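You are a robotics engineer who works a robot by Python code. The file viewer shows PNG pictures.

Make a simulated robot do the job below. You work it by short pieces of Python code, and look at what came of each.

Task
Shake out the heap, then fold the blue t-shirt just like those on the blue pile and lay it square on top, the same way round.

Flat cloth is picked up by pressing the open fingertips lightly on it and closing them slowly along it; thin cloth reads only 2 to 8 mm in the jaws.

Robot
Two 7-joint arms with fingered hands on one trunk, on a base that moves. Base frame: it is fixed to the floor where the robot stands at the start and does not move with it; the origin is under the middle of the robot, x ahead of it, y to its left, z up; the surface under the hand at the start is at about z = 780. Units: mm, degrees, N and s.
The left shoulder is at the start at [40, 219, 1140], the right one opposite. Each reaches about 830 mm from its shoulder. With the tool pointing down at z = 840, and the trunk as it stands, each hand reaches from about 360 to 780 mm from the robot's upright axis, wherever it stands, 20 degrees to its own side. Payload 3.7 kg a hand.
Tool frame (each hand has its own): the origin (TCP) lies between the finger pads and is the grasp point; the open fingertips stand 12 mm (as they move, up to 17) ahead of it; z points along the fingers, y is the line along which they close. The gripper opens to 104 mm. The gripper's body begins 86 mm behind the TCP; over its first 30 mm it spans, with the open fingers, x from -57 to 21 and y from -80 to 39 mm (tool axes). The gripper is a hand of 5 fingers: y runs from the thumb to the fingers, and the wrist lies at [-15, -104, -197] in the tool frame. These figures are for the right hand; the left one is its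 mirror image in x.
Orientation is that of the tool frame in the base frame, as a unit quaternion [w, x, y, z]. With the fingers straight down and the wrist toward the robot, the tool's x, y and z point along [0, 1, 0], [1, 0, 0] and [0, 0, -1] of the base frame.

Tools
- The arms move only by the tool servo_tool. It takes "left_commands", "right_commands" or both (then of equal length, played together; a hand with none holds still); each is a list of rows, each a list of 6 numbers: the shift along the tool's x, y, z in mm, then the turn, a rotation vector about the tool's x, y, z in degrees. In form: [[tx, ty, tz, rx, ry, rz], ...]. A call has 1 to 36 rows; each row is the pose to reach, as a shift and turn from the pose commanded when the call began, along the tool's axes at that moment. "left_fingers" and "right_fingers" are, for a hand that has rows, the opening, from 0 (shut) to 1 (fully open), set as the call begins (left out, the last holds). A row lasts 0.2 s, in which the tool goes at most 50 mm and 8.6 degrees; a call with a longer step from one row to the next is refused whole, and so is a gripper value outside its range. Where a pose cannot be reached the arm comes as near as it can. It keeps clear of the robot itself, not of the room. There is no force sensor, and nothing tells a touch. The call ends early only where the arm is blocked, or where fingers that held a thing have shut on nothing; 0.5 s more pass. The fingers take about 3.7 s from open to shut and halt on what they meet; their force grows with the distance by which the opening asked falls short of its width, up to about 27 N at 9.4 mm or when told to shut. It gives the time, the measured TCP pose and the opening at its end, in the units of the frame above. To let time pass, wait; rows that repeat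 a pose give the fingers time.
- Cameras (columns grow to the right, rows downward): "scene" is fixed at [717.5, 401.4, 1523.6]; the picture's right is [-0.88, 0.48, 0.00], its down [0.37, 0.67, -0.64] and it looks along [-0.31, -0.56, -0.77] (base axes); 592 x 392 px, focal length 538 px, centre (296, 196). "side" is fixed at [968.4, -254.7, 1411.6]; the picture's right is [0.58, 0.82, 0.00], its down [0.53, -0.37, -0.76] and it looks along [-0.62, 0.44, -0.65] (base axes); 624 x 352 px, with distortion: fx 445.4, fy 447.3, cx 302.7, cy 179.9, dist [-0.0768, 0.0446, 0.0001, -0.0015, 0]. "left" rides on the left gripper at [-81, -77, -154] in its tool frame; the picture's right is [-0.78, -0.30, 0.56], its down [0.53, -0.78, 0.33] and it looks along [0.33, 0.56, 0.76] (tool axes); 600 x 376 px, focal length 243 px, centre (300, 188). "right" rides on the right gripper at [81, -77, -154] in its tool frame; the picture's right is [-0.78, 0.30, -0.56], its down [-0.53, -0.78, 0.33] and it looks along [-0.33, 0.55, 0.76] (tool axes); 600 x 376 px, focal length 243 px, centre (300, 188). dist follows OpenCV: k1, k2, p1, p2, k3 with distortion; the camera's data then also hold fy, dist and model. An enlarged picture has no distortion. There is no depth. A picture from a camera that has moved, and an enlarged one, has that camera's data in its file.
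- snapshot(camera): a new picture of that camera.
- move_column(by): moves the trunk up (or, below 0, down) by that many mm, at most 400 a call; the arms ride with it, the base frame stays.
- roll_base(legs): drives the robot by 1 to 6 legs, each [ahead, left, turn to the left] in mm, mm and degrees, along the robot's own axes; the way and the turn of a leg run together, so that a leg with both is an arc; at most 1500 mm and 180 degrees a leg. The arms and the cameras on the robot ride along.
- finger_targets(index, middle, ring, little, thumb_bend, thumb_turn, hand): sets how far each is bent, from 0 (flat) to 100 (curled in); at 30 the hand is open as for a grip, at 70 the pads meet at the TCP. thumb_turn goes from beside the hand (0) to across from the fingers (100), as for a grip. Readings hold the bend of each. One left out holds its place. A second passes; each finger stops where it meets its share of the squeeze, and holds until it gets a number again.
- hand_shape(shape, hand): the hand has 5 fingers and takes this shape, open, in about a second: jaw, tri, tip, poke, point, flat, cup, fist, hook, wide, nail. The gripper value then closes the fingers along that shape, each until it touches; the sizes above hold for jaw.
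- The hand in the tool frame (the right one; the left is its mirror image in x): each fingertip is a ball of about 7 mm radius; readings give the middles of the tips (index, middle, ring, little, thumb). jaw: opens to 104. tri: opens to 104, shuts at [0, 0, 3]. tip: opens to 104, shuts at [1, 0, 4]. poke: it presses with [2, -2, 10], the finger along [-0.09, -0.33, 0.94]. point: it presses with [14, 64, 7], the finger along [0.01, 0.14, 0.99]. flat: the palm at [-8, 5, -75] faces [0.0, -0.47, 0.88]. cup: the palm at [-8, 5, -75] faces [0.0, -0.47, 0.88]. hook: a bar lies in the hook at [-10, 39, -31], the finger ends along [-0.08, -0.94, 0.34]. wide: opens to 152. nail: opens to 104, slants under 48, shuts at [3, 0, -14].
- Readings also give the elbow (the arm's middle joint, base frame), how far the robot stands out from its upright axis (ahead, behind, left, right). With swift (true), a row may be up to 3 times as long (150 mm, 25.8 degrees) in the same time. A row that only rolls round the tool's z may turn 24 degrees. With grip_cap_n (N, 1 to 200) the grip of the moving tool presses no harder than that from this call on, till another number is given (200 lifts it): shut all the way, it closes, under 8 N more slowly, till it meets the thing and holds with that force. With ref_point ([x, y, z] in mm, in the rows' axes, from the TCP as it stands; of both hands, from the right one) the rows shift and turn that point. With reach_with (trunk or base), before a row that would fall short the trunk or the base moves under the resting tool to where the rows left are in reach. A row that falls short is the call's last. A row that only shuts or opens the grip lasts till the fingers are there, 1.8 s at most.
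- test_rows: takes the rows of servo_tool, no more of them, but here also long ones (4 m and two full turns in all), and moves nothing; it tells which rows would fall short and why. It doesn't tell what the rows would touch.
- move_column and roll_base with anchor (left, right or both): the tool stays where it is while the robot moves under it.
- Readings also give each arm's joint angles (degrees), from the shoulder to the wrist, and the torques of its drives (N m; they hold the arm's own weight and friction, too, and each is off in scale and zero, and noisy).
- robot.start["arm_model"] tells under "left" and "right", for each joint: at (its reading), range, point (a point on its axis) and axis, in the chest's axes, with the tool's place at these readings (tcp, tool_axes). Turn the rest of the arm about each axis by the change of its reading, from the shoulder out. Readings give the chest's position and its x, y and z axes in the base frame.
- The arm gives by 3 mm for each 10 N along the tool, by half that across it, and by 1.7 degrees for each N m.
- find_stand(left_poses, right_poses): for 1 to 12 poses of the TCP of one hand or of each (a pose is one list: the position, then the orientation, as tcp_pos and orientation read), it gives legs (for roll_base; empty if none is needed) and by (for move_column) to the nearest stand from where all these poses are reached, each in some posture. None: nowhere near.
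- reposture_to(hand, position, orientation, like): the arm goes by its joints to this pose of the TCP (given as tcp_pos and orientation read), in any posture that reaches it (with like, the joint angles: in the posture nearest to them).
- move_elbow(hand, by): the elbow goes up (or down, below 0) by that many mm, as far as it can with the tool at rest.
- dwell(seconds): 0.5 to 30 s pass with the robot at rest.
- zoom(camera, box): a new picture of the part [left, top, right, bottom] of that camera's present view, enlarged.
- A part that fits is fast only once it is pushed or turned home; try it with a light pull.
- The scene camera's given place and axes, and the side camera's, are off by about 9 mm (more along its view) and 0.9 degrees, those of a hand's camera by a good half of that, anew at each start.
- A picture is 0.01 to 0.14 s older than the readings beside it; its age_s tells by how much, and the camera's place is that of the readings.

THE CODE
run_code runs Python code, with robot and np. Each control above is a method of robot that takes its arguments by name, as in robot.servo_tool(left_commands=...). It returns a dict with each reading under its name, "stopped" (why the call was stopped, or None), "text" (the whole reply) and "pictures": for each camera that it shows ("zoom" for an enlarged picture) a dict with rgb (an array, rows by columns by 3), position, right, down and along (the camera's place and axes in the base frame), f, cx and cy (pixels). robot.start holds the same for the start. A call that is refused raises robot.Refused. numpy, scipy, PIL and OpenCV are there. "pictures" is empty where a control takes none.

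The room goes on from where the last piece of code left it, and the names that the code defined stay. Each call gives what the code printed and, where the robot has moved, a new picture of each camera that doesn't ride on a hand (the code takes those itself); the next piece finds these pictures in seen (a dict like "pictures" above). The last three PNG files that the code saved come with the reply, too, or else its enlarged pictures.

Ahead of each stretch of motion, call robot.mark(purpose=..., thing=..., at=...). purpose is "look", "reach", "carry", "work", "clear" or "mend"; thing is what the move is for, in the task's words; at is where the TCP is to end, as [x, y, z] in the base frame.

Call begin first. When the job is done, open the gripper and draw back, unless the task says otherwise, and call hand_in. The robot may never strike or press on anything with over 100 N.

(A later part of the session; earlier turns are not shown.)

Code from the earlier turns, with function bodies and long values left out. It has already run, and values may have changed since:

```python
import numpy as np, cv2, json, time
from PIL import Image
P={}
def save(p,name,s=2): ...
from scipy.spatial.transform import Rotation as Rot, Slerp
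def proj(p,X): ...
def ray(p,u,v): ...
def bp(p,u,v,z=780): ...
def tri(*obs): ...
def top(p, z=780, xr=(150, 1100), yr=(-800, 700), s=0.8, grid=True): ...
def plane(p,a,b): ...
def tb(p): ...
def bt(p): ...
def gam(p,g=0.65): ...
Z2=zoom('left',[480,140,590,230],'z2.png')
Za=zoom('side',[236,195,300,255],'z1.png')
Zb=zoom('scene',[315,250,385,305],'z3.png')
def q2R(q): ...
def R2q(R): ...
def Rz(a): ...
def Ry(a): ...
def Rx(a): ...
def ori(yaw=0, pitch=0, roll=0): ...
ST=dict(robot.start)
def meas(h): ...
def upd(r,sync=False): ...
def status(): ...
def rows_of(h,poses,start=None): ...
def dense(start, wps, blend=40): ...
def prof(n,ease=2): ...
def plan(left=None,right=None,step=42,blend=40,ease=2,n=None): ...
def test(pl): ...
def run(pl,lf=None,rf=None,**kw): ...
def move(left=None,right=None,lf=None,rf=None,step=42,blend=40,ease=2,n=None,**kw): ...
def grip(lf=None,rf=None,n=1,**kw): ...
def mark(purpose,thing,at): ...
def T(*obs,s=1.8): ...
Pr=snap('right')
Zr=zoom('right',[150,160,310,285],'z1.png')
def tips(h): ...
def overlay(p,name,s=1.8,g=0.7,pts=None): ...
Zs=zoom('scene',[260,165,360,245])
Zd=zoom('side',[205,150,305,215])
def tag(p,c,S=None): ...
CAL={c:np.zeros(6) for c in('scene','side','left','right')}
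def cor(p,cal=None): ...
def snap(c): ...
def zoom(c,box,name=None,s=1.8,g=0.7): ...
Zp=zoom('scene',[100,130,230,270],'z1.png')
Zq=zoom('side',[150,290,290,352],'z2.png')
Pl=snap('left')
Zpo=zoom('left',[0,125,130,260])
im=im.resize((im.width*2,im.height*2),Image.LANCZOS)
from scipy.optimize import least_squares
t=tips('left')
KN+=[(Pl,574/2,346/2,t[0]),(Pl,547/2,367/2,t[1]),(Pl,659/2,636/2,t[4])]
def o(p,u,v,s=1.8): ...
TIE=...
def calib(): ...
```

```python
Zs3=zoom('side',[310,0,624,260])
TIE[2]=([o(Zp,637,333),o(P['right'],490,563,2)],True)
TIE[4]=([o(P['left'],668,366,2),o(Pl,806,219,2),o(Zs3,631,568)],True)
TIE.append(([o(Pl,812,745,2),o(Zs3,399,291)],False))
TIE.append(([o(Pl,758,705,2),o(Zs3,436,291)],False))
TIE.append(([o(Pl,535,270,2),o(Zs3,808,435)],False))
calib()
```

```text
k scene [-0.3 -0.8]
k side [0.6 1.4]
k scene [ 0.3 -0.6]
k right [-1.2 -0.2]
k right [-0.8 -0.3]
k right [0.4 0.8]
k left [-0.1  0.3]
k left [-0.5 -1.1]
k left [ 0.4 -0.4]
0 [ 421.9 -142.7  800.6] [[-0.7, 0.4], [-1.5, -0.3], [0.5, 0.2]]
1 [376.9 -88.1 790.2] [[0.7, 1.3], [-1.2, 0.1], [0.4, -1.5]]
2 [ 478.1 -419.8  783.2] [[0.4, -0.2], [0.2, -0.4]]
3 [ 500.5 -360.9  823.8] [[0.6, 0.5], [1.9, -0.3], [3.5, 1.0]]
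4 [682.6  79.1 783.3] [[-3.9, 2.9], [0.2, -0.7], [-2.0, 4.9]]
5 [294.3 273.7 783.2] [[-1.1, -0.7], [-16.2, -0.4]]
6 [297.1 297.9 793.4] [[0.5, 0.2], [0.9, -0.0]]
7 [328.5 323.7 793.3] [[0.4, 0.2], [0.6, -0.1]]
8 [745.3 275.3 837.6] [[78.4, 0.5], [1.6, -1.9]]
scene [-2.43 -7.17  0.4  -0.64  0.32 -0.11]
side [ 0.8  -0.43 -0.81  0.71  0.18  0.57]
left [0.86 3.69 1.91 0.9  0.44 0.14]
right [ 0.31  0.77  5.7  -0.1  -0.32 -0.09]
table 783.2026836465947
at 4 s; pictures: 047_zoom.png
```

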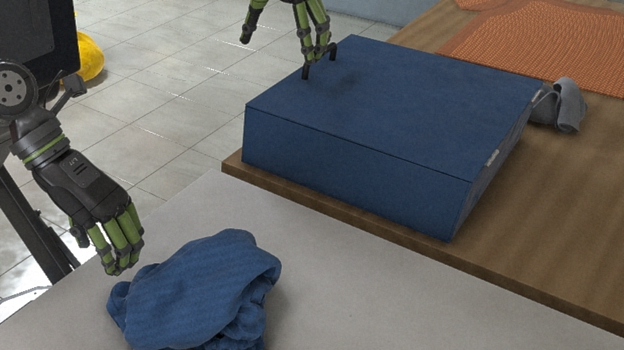

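```python
TIE[5]=([o(Pl,851,737,2),o(Zs3,390,303)],True)
TIE[8]=([o(Pl,535,270,2),o(Zs3,848,328)],False)
calib()
def T(*obs,s=1.8):
    X,e=tri(*[(cor(p),u/s,v/s) for p,u,v in obs]); print(bt(X).round(1),[x.tolist() for x in e]); return bt(X)
def BP(p,u,v,z=782,s=1.8): return bt(bp(cor(p),u/s,v/s,z))
T((Z2,660,410),(Zr,385,385))
T((Z2,530,205),(Zr,590,270))
T((Z2,600,250),(Zr,545,325))
T((Z2,940,400),(Zr,400,603))
T((Z2,375,455),(Zr,325,158))
```

```text
k scene [-0.2 -0.9]
k side [-0.4 -0.2]
k scene [ 0.4 -0.6]
k right [-1.2 -0.3]
k right [-0.8 -0.3]
k right [0.4 0.8]
k left [0.1 0.6]
k left [-0.3 -0.8]
k left [ 0.2 -0.9]
0 [ 422.4 -143.8  799. ] [[-0.7, 0.5], [-1.1, -0.4], [0.8, 0.5]]
1 [377.3 -88.2 790.1] [[0.9, 1.5], [-1.4, 0.2], [0.5, -1.9]]
2 [ 477.7 -421.1  781.7] [[0.3, 0.1], [0.3, -0.1]]
3 [ 500.2 -361.3  823.8] [[0.7, 0.1], [3.1, -0.1], [3.4, 1.1]]
4 [684.2  77.2 781.8] [[-2.0, 2.6], [2.0, -0.3], [0.3, 1.1]]
5 [295.  274.3 781.7] [[-1.0, -0.7], [-6.6, -0.5]]
6 [296.7 301.3 783.7] [[0.4, 0.2], [0.7, -0.0]]
7 [328.7 327.8 783. ] [[0.6, 0.2], [1.0, -0.1]]
8 [740.  321.1 907.7] [[-0.4, -0.1], [-0.3, 0.3]]
scene [-2.62 -7.09  0.47 -0.66  0.28 -0.13]
side [ 0.2   2.84 -2.45  0.02  0.34  0.19]
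left [0.4  2.3  1.58 0.61 0.51 0.24]
right [ 0.48  0.92  5.93 -0.07 -0.43 -0.08]
table 781.7319852261468
[415.2 -96.6 814.3] [[0.9, 2.7], [2.5, -0.4]]
[ 447.5 -109.   838.1] [[-0.0, -2.7], [-2.5, 0.3]]
[ 436.7 -110.2  830.3] [[-0.1, -1.4], [-1.4, 0.3]]
[ 391.9 -128.9  786.7] [[1.1, 2.9], [2.6, -0.6]]
[435.5 -61.3 832.8] [[1.7, 5.6], [5.6, -0.8]]
at 4 s; pictures: none, as the robot has not moved
```

```python
mark('reach','blue t-shirt',[425,-131,808])
move(right=[([421,-138,860],ori(10,0)),([425,-131,808],ori(10,0))],rf=0.42,step=35); status()
Zr2=zoom('right',[230,150,400,300],'z1.png')
grip(rf=0.0); status()
Zr3=zoom('right',[230,150,400,300],'z2.png')
```

```text
left [ 432.1  239.5 1068.9] cmd [ 432.   240.3 1068.8] z [-0. -0. -1.] y [ 1. -0. -0.] w 103.8 j [86.0, 61.0, -58.0, 125.0, 73.0, -97.0, 58.0] elb [ 205.  490. 1141.]
right [ 424.  -131.9  808.6] cmd [ 425. -131.  808.] z [ 0. -0. -1.] y [0.98 0.17 0.  ] w 42.2 j [50.0, 48.0, -73.0, 126.0, -153.0, 77.0, -114.0] elb [ 220. -440.  999.]
t 5.4 base [-4. -1.] 0.0 chest [   2.    0. 1139.] stopped None
left [ 432.1  239.6 1068.9] cmd [ 432.   240.3 1068.8] z [-0. -0. -1.] y [ 1. -0. -0.] w 103.8 j [86.0, 61.0, -58.0, 125.0, 73.0, -97.0, 58.0] elb [ 205.  490. 1141.]
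right [ 424.1 -132.3  808.9] cmd [ 425. -131.  808.] z [ 0. -0. -1.] y [0.99 0.17 0.  ] w 0.0 j [50.0, 48.0, -73.0, 126.0, -153.0, 77.0, -114.0] elb [ 220. -441.  999.]
t 7.9 base [-4. -1.] 0.0 chest [   2.    0. 1139.] stopped None
at 8 s; pictures: scene, side, z1.png, z2.png
```

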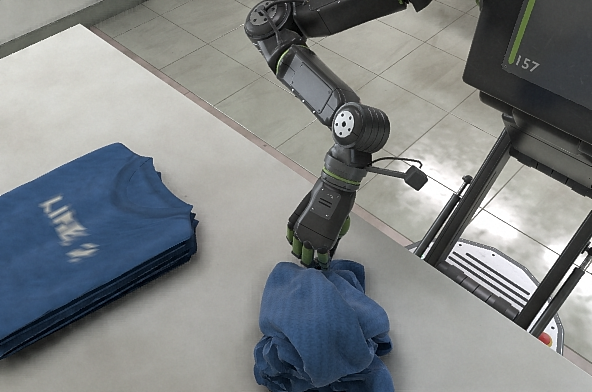

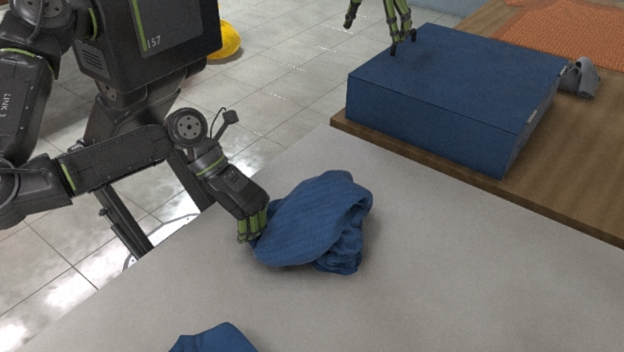

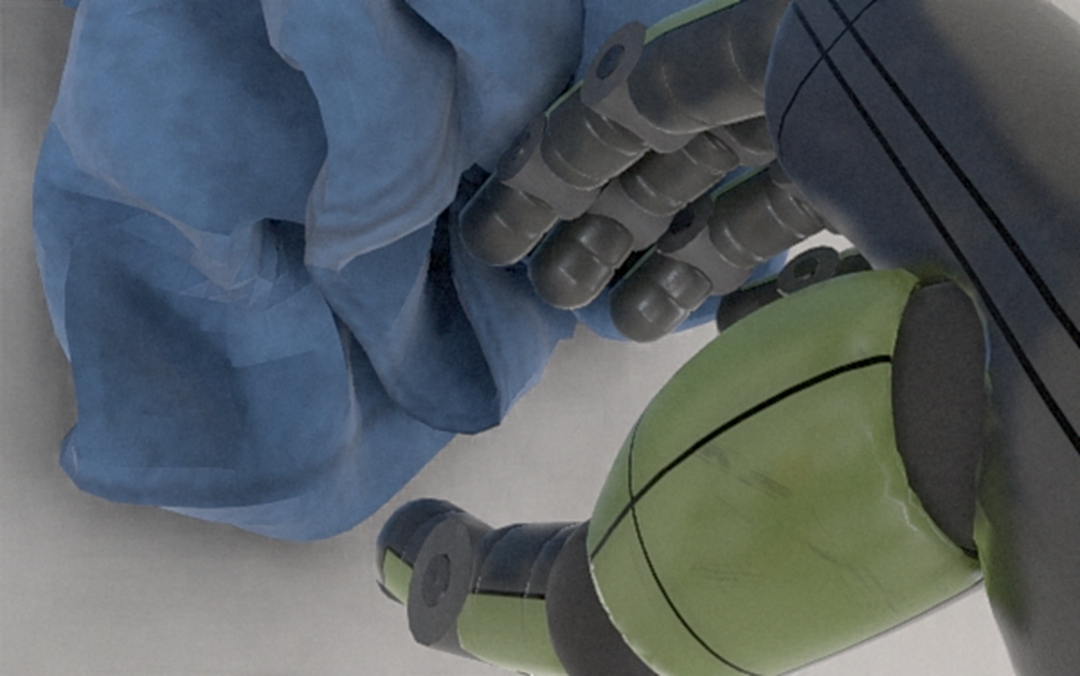

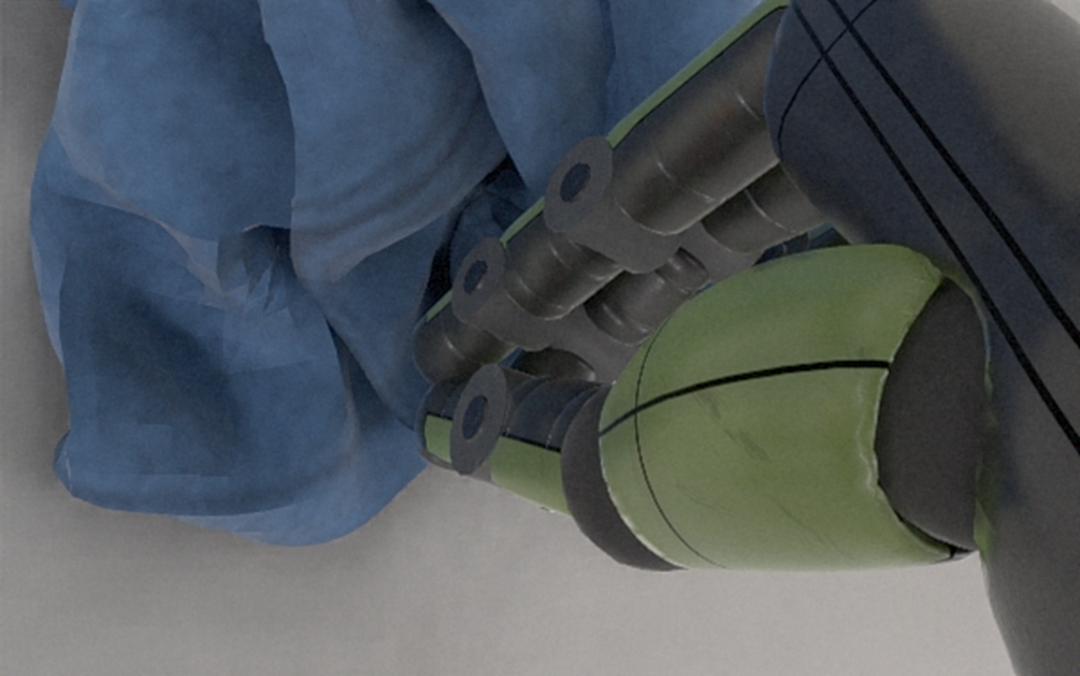

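```python
mark('mend','blue t-shirt',[424,-130,795])
grip(rf=0.45)
move(right=[([424,-131,796],ori(10,0))],n=2); status()
print(ST['right_fingertips'], [bt(t).round(1).tolist() for t in tips('right')])
Zr2=zoom('right',[230,150,400,300],'z1.png')
Zd=zoom('side',[215,190,315,270],'z2.png')
```

```text
left [ 432.1  239.5 1068.9] cmd [ 432.   240.3 1068.8] z [-0. -0. -1.] y [ 1. -0. -0.] w 103.8 j [86.0, 61.0, -58.0, 125.0, 73.0, -97.0, 58.0] elb [ 205.  490. 1141.]
right [ 423.1 -132.2  797.2] cmd [ 424. -131.  796.] z [ 0. -0. -1.] y [0.99 0.17 0.  ] w 47.2 j [49.0, 48.0, -74.0, 124.0, -154.0, 76.0, -114.0] elb [ 217. -440.  994.]
t 10.3 base [-4. -1.] 0.0 chest [   2.    0. 1139.] stopped None
[[5.8, 30.3, 3.5], [-11.3, 31.0, 3.7], [-27.9, 31.4, 0.8], [-43.0, 33.2, -11.7], [-0.4, -31.6, 3.5]] [[452.0, -121.3, 793.7], [455.6, -138.0, 793.6], [458.9, -154.3, 796.5], [463.2, -168.8, 809.0], [392.1, -138.0, 793.7]]
at 11 s; pictures: scene, side, z1.png, z2.png
```

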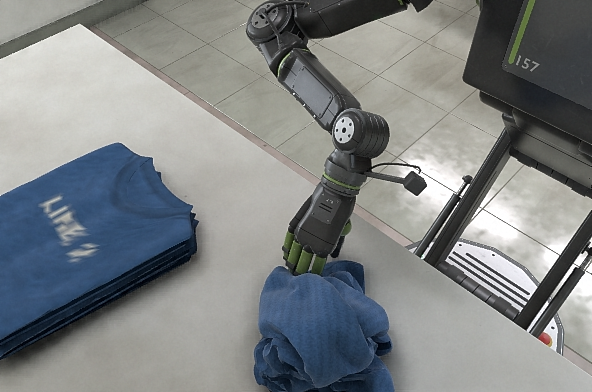

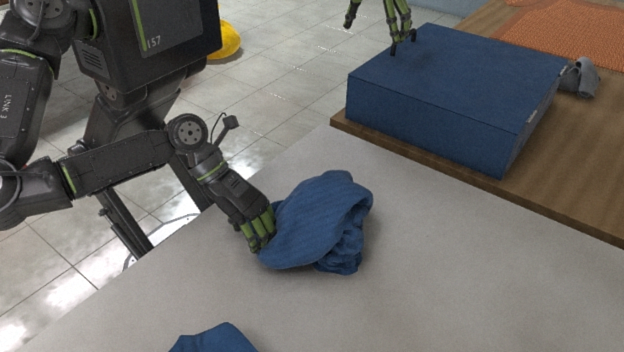

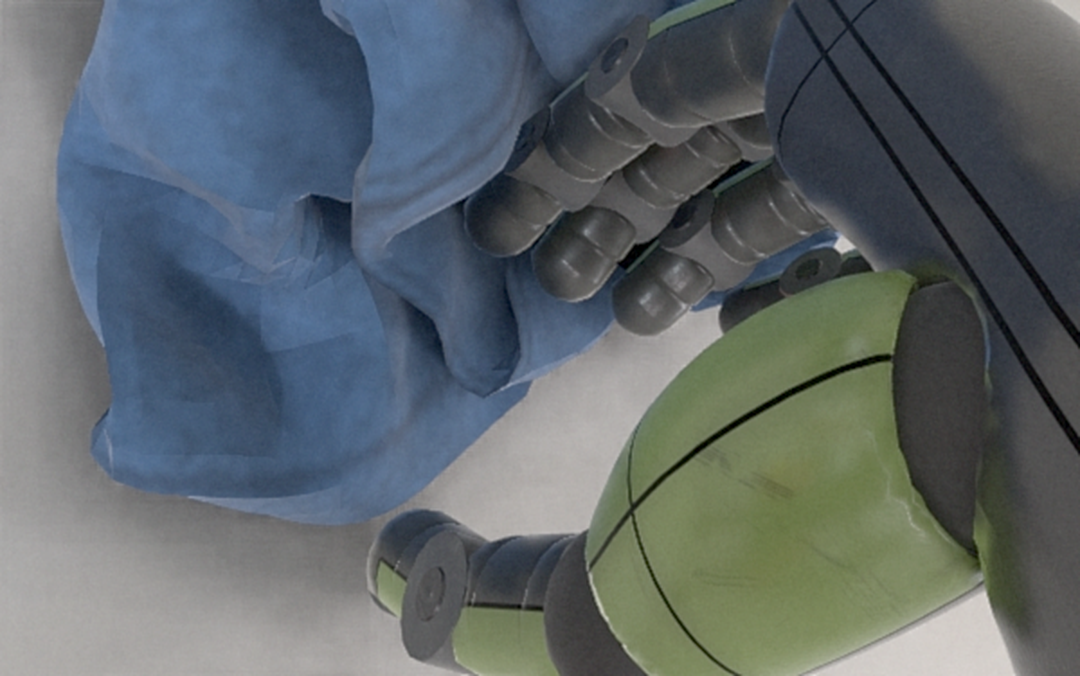

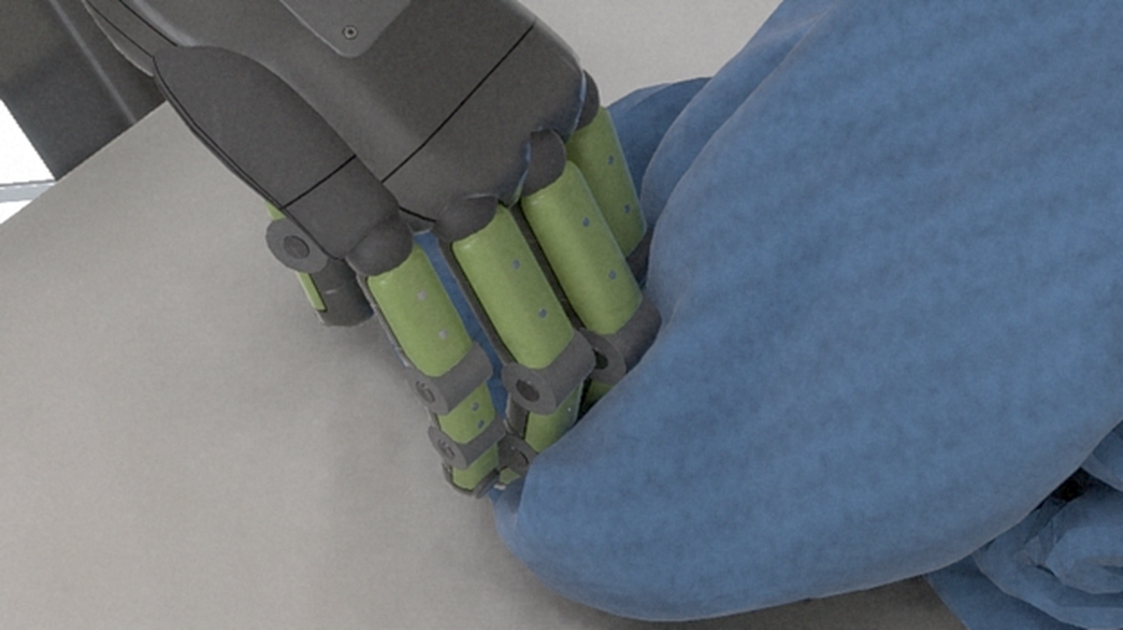

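```python
move(right=[([426,-122,794],ori(10,0))],n=2)
grip(rf=0.0); status()
Zr2=zoom('right',[230,150,400,300],'z1.png')
```

```text
left [ 432.   239.7 1068.9] cmd [ 432.   240.3 1068.8] z [-0. -0. -1.] y [ 1. -0. -0.] w 103.8 j [86.0, 61.0, -58.0, 125.0, 73.0, -97.0, 58.0] elb [ 205.  490. 1141.]
right [ 425.1 -123.3  796.1] cmd [ 426. -122.  794.] z [ 0. -0. -1.] y [0.98 0.17 0.  ] w 0.0 j [49.0, 46.0, -74.0, 124.0, -155.0, 77.0, -113.0] elb [ 223. -432.  990.]
t 17.7 base [-4. -1.] 0.0 chest [1.000e+00 1.000e+00 1.139e+03] stopped None
at 18 s; pictures: scene, side, z1.png
```

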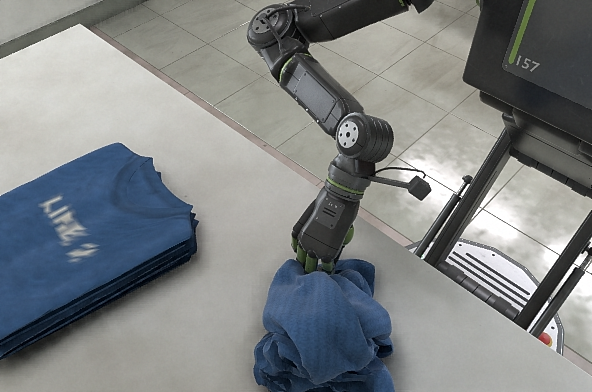

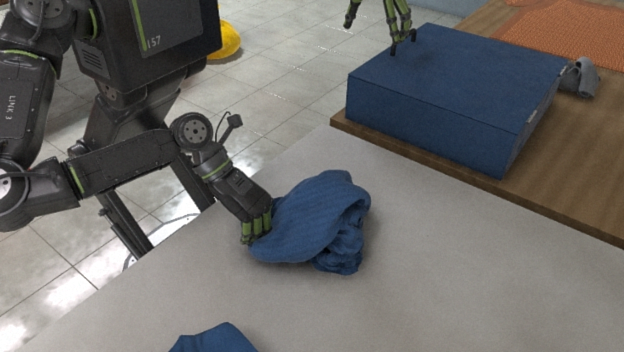

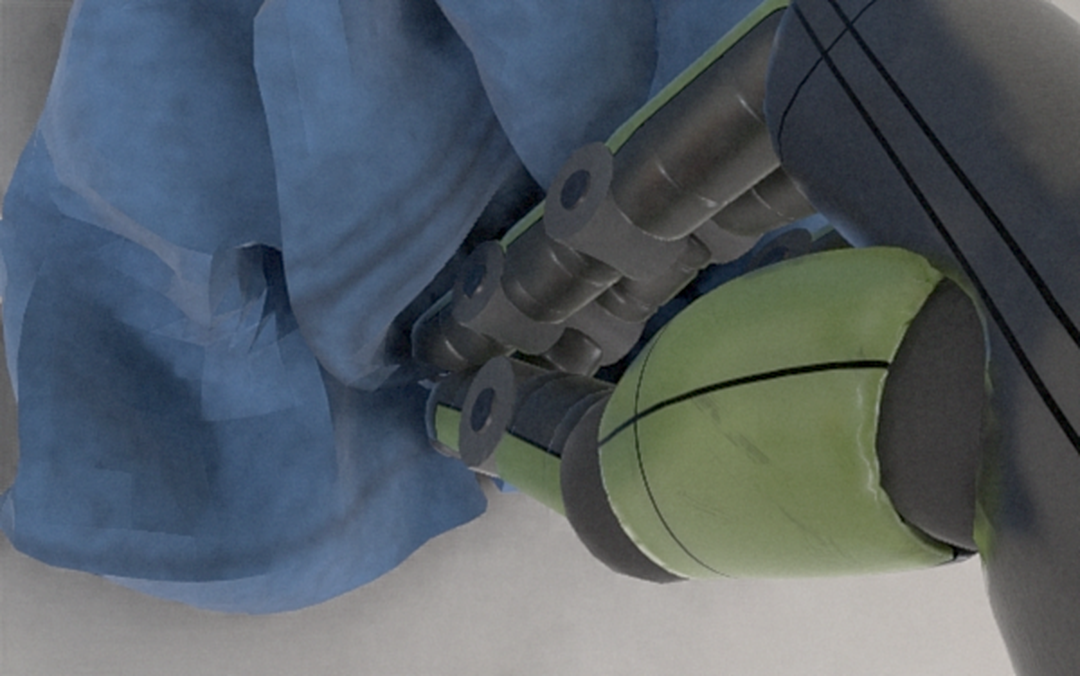

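```python
mark('carry','blue t-shirt',[450,-100,930])
move(right=[([440,-110,930],ori(10,10))],step=30); status()
print(ST['right_fingertips'],ST['right_bend'])
Pr=snap('right'); save(gam(Pr,0.8),'z1.png',2)
```

```text
left [ 432.1  239.6 1068.9] cmd [ 432.   240.3 1068.8] z [-0. -0. -1.] y [ 1. -0. -0.] w 103.8 j [86.0, 61.0, -58.0, 125.0, 73.0, -97.0, 58.0] elb [ 205.  490. 1141.]
right [ 439.  -111.   930.5] cmd [ 440. -110.  930.] z [ 0.17  0.03 -0.99] y [0.97 0.17 0.17] w 0.0 j [60.0, 45.0, -65.0, 134.0, -147.0, 89.0, -113.0] elb [ 253. -429. 1030.]
t 20.1 base [-4. -1.] 0.0 chest [2.00e+00 1.00e+00 1.14e+03] stopped None
[[7.3, 2.6, 3.8], [-10.9, 4.0, 4.4], [-27.5, -1.3, 0.1], [-41.8, 1.3, -12.5], [-0.6, -3.9, 2.9]] [70.0, 71.0, 72.0, 72.0, 70.0, 100.0]
at 20 s; pictures: scene, side, z1.png
```

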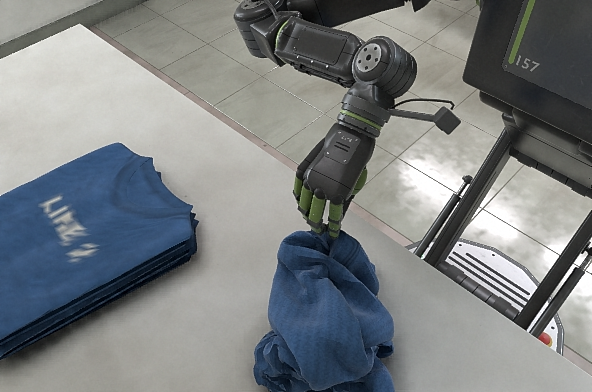

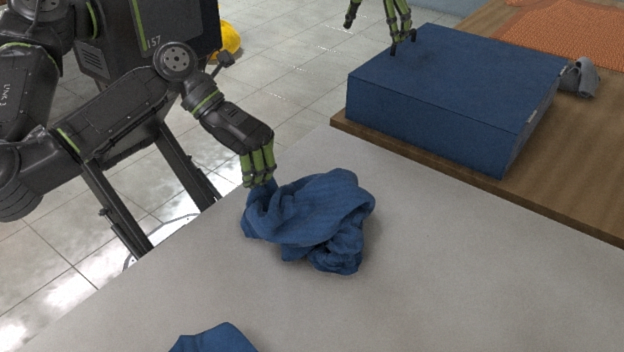

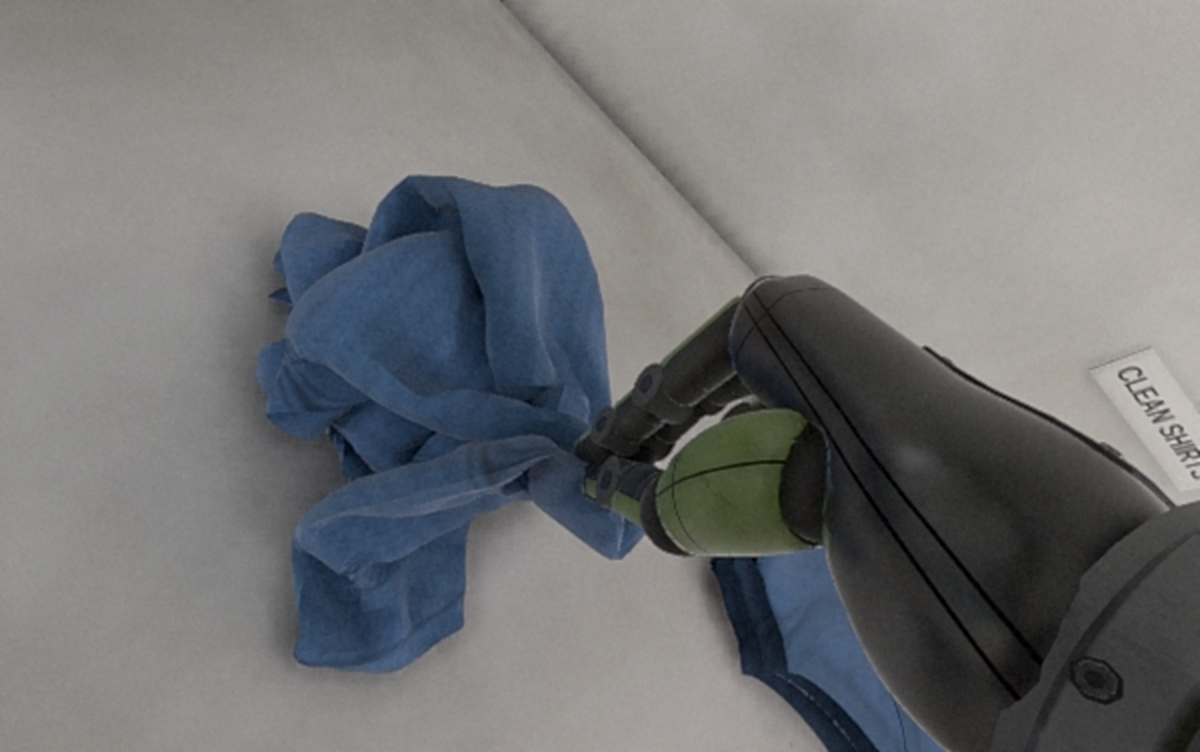

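```python
pl=plan(right=[([490,-70,1200],ori(20,25)),([500,-50,1660],ori(25,70))],left=[([400,230,1150],ori(-35,45))],step=45,blend=150)
r=test(pl)
if 'every row' in r['text']:
    mark('carry','blue t-shirt',[500,-50,1660])
    run(pl); status()
    Pr=snap('right'); save(gam(Pr,0.8),'z1.png',2)
    Pl=snap('left'); save(gam(Pl,0.8),'z2.png',2)
```

```text
19 rows: every row is in reach
left fingertips at the last pose, as now bent (base frame): [[354.0, 316.0, 1190.0], [361.0, 332.0, 1190.0], [364.0, 349.0, 1194.0], [354.0, 368.0, 1205.0], [276.0, 348.0, 1108.0]]
right fingertips at the last pose, as now bent (base frame): [[491.0, 105.0, 1662.0], [504.0, 92.0, 1663.0], [511.0, 76.0, 1660.0], [512.0, 58.0, 1666.0], [494.0, 97.0, 1656.0]]
left [ 398.6  229.1 1151.5] cmd [ 400.  230. 1150.] z [ 0.58 -0.4  -0.71] y [ 0.58 -0.41  0.71] w 103.8 j [74.0, 101.0, -55.0, 139.0, 89.0, -19.0, 17.0] elb [1.000e+00 5.340e+02 1.163e+03]
right [ 499.   -51.3 1660.7] cmd [ 500.  -50. 1660.] z [ 0.85  0.4  -0.34] y [0.31 0.14 0.94] w 0.0 j [133.0, 13.0, -44.0, 55.0, -128.0, 59.0, -156.0] elb [ 260. -274. 1364.]
t 28.3 base [-4. -1.] 0.0 chest [1.00e+00 2.00e+00 1.14e+03] stopped None
at 29 s; pictures: scene, side, z1.png, z2.png
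```

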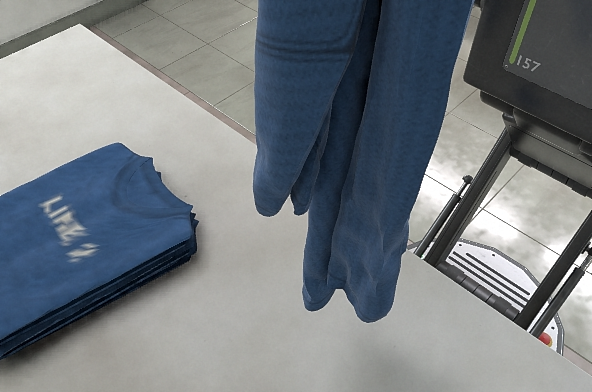

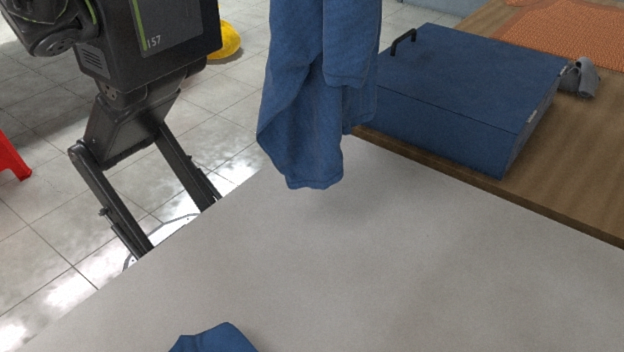

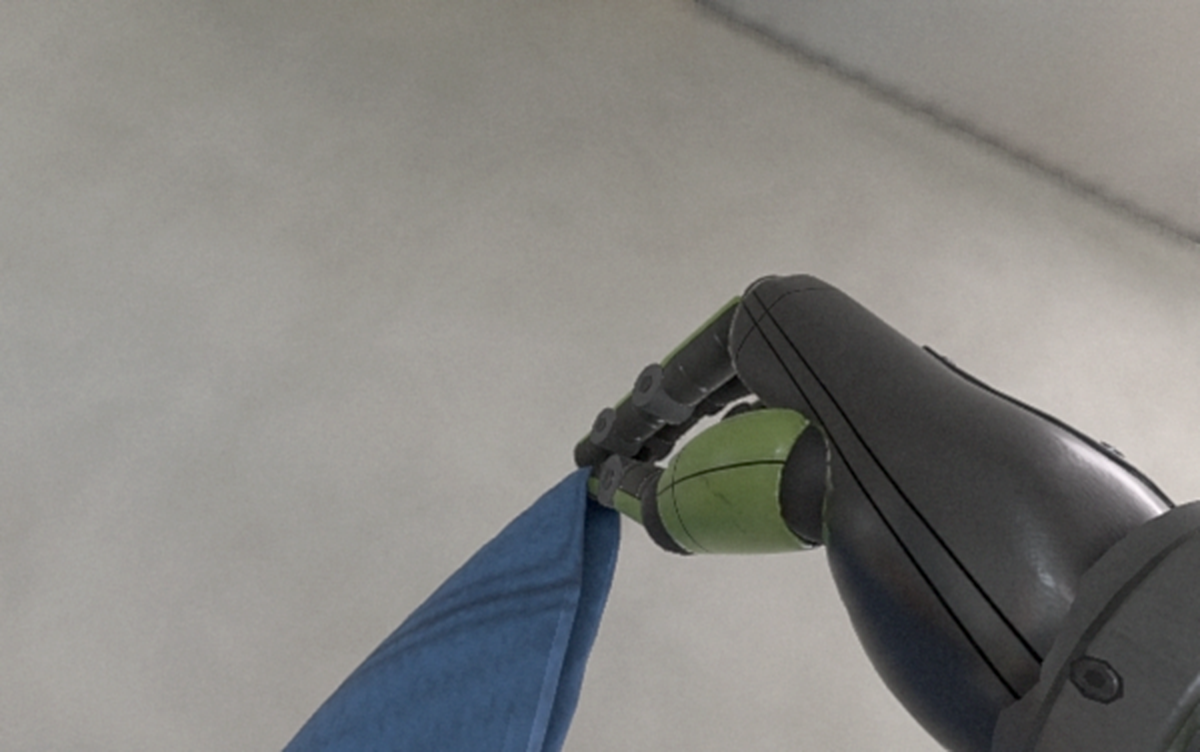

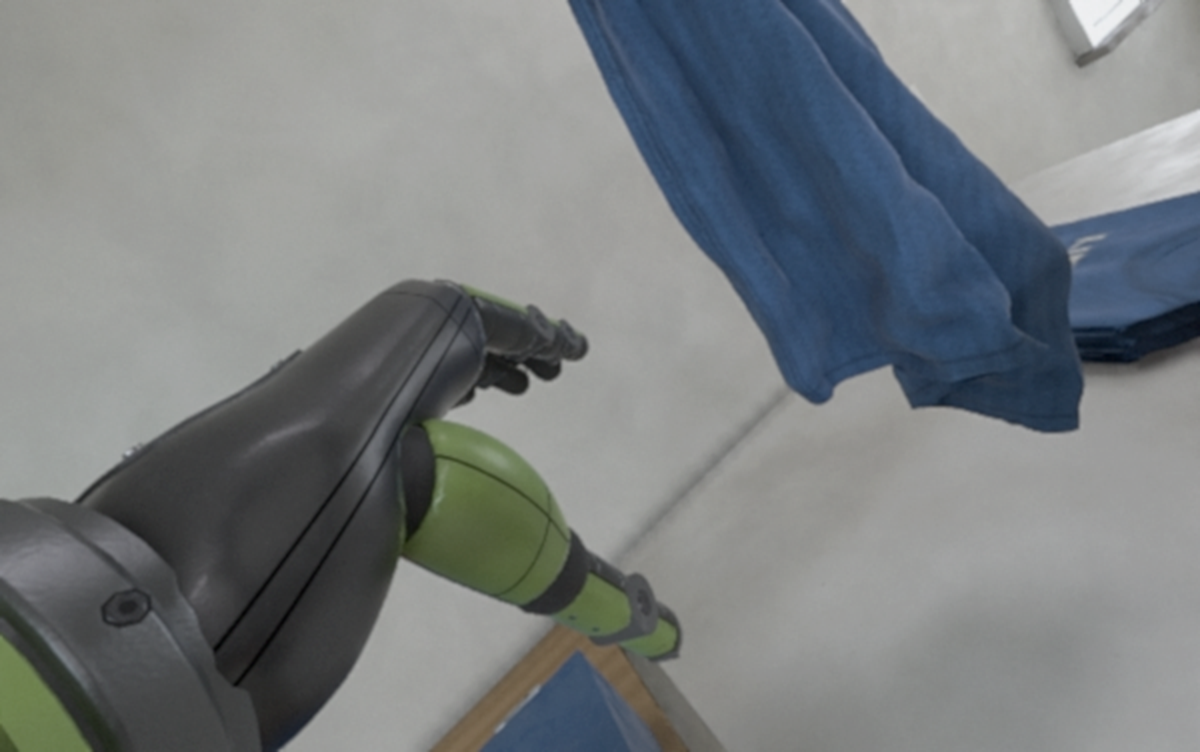

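```python
A1=zoom('scene',[230,0,490,330],'z1.png',s=2.2)
A2=zoom('side',[240,0,400,200],'z2.png',s=2.2)
A3=zoom('left',[270,0,560,230],'z3.png',s=2.2)
```

```text
at 32 s; pictures: z1.png, z2.png, z3.png
```

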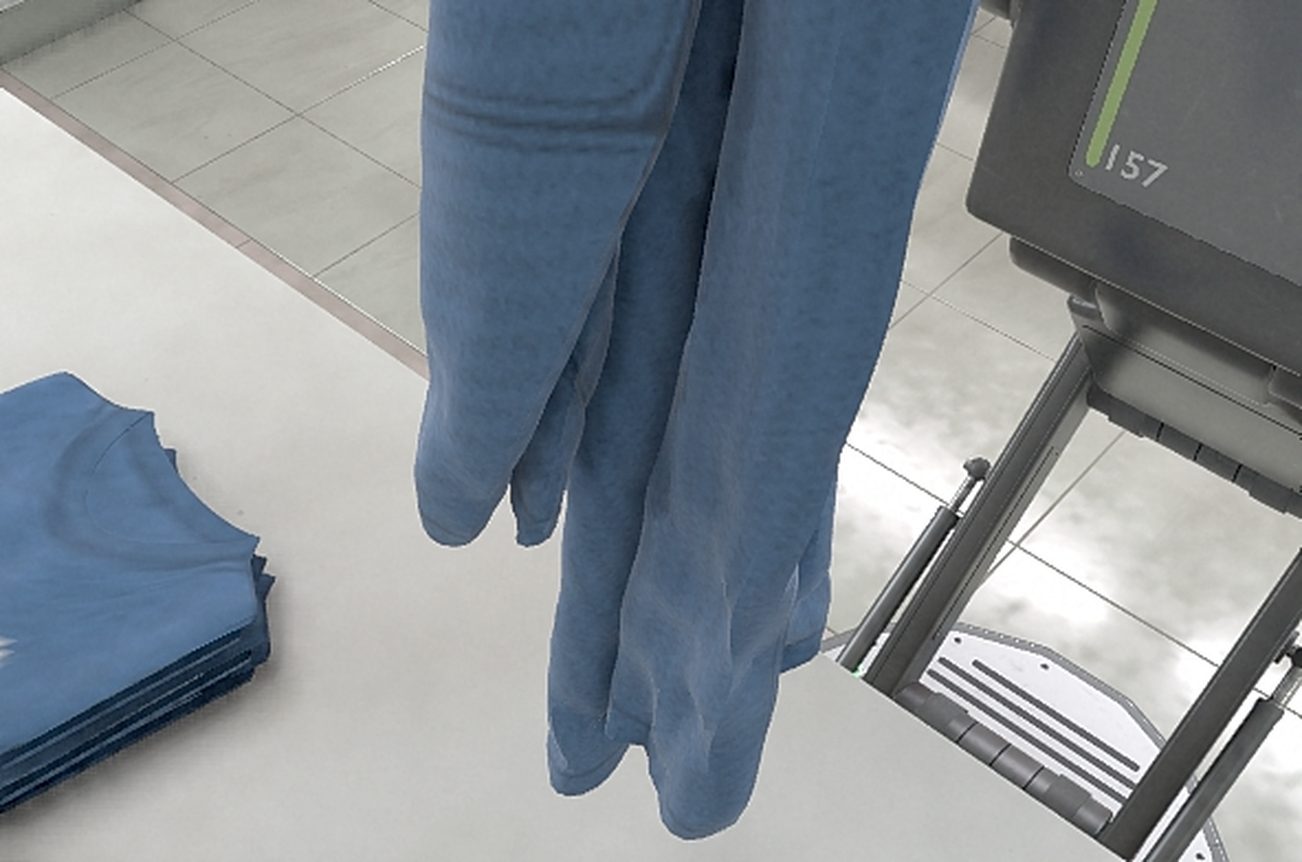

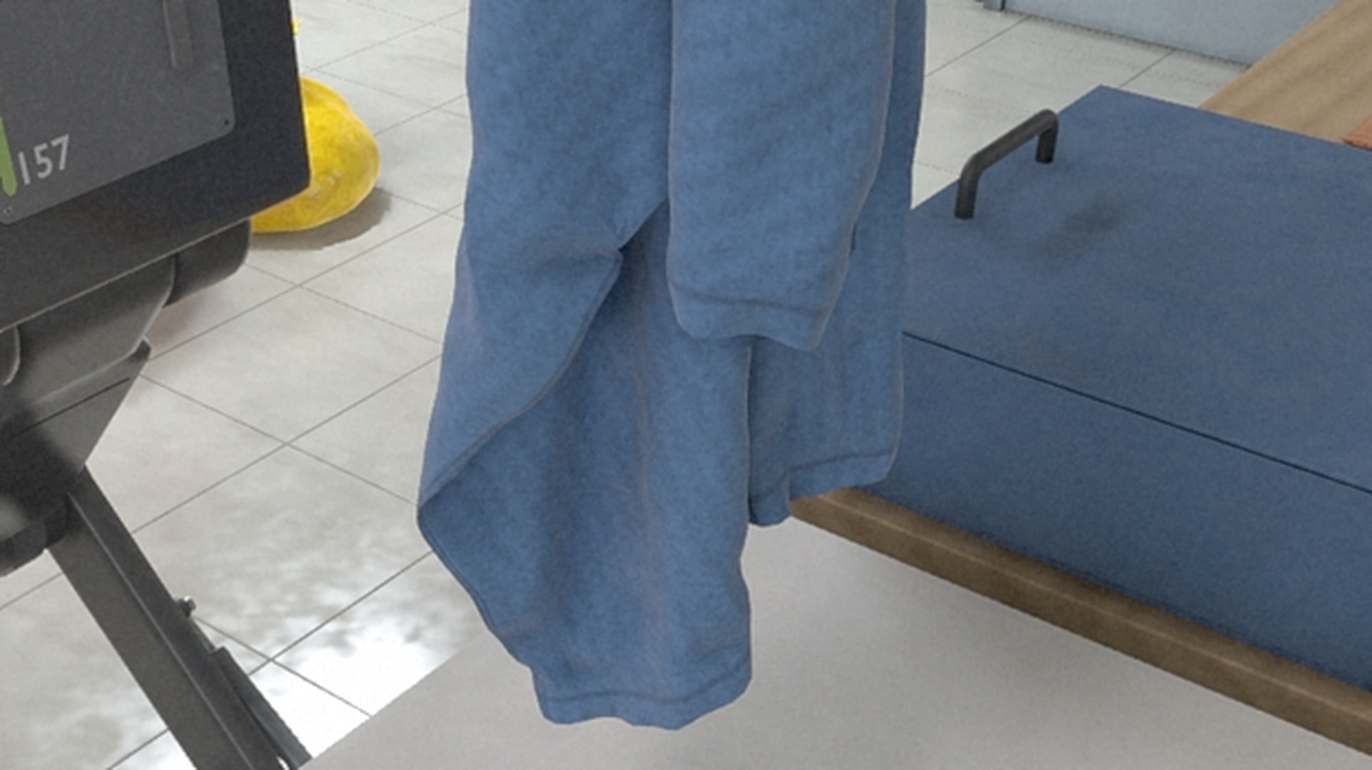

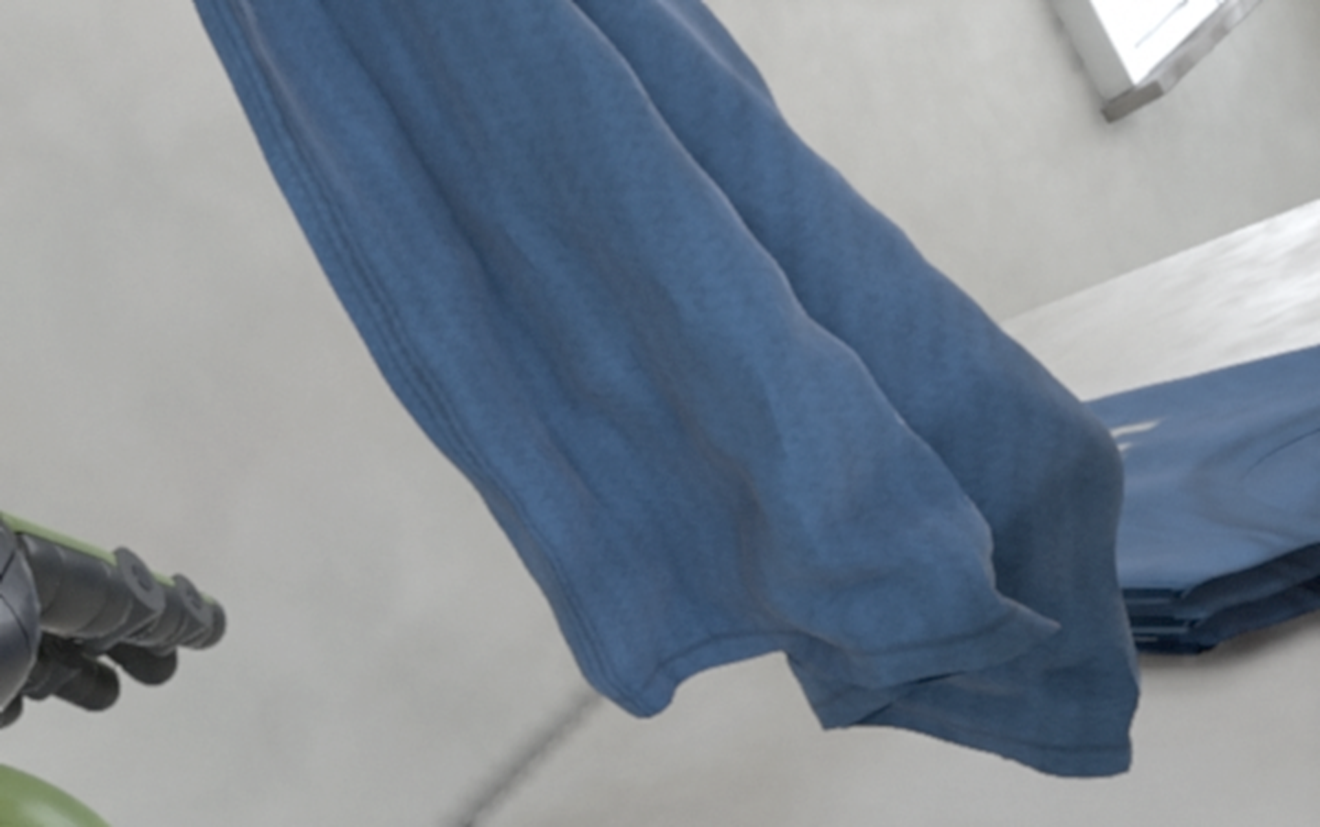

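```python
s=2.2
print('lobe bottom');T((A1,450,540),(A2,700,335),s=s);T((A1,535,540),(A2,815,345),s=s)
print('sleeve a');T((A1,700,835),(A2,885,475),(A3,645,712),s=s)
print('sleeve b');T((A1,570,790),(A2,745,685),s=s);T((A2,545,715),(A3,1130,768),s=s);T((A2,680,727),(A3,830,725),s=s)
T((A2,420,515),(A3,1120,460),s=s); T((A2,770,522),(A3,1058,627),s=s)
A4=zoom('right',[100,220,340,376],'z1.png',s=2.0)
A5=zoom('scene',[240,0,400,120],'z2.png',s=2.0)
A6=zoom('side',[290,0,400,100],'z3.png',s=2.0)
```

```text
lobe bottom
[ 563.6  -92.7 1121. ] [[7.1, -15.3], [14.0, 12.5]]
[ 567.7  -58.1 1121.1] [[-5.2, 9.8], [-8.3, -8.0]]
sleeve a
[ 559.9   28.1 1014.3] [[-3.0, -0.0], [-3.7, -1.5], [-2.7, 2.5]]
sleeve b
[548.  -48.4 940.5] [[-0.3, 0.5], [-0.5, -0.3]]
[460.4 -79.3 897.8] [[-0.1, 0.0], [-0.1, 0.0]]
[548.4 -69.6 934.1] [[16.2, -2.5], [15.8, -4.4]]
[ 433.5 -118.7 1018. ] [[1.4, 0.4], [1.9, -1.2]]
[484.  -29.9 988.3] [[-53.5, -0.2], [-73.1, 22.1]]
at 32 s; pictures: z1.png, z2.png, z3.png
```

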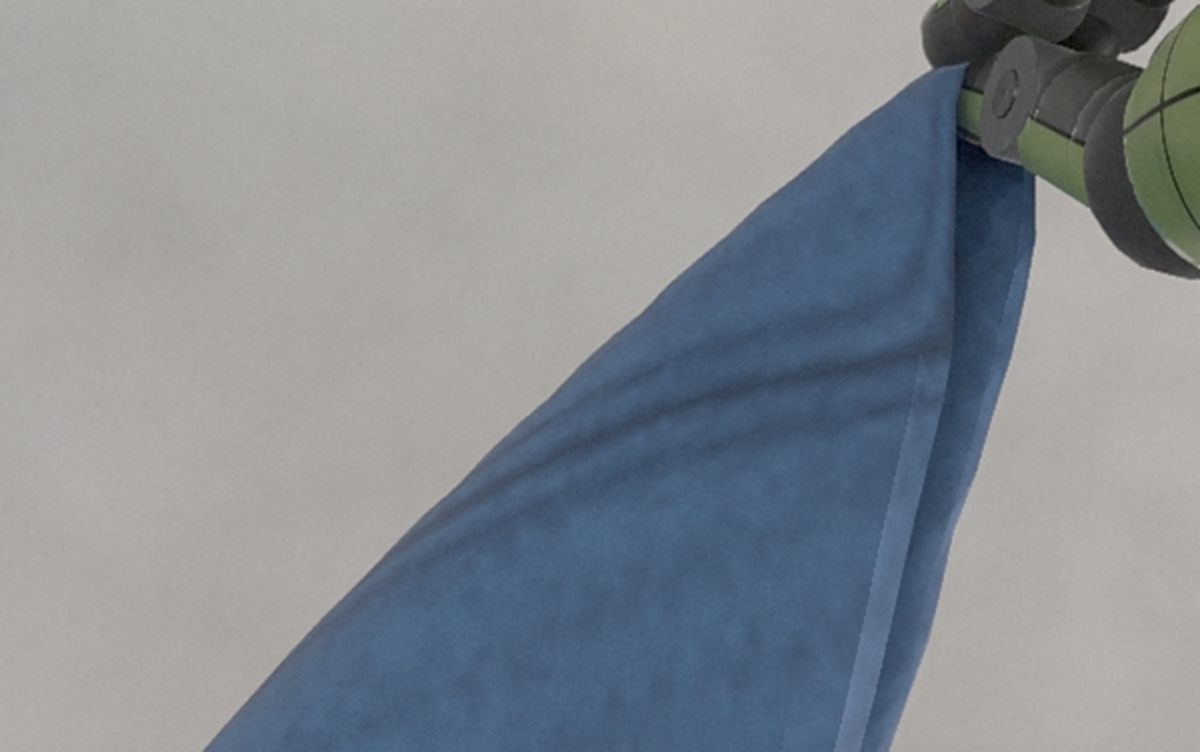

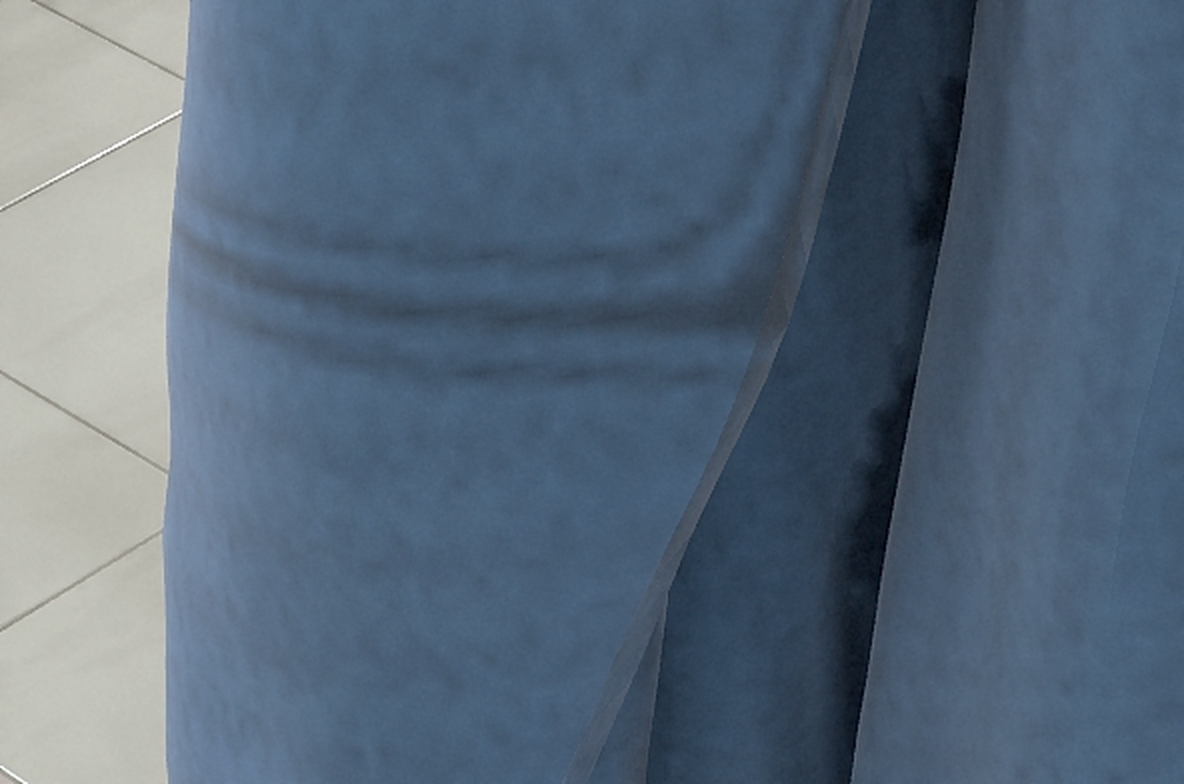

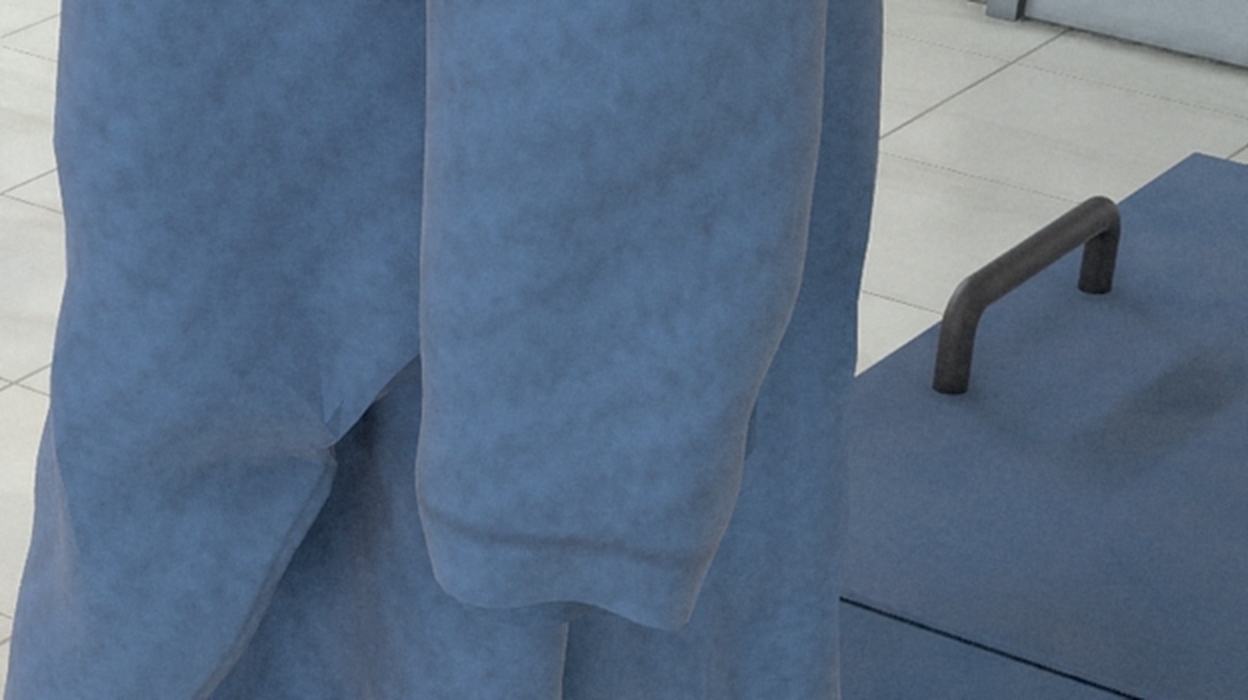

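```python
RL=np.array([[0,0,-1],[1,0,0],[0,-1,0.]]).T
RLa=Rz(15)@RL
pl=plan(right=[([500,-50,1510],ori(25,65))],left=[([520,130,1240],RLa)],step=40)
r=test(pl)
if 'every row' in r['text']:
    mark('reach','blue t-shirt',[560,-50,1240])
    run(pl,lf=0.5); status()
    time.sleep(1.5)
    Pl=snap('left'); save(np.rot90(gam(Pl,0.8)),'z2.png',2)
    A1=zoom('scene',[200,0,500,200],'z1.png',s=2.2)
```

```text
16 rows: every row is in reach
left fingertips at the last pose, as now bent (base frame): [[510.0, 303.0, 1247.0], [511.0, 303.0, 1230.0], [510.0, 306.0, 1213.0], [497.0, 321.0, 1198.0], [410.0, 242.0, 1241.0]]
right fingertips at the last pose, as now bent (base frame): [[492.0, 104.0, 1511.0], [504.0, 92.0, 1513.0], [511.0, 76.0, 1510.0], [512.0, 58.0, 1517.0], [494.0, 96.0, 1507.0]]
left [ 519.6  128.1 1241.3] cmd [ 520.  130. 1240.] z [ 0.26 -0.97  0.  ] y [ 0.97  0.26 -0.01] w 51.5 j [69.0, 61.0, -46.0, 119.0, 60.0, -31.0, 120.0] elb [ 196.  491. 1096.]
right [ 499.6  -52.1 1510.2] cmd [ 500.  -50. 1510.] z [ 0.82  0.38 -0.42] y [0.39 0.18 0.91] w 0.0 j [114.0, 27.0, -45.0, 94.0, -135.0, 68.0, -137.0] elb [ 300. -348. 1274.]
t 35.9 base [-4. -1.] 0.0 chest [2.000e+00 1.000e+00 1.143e+03] stopped None
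at 37 s; pictures: scene, side, z2.png, z1.png
```

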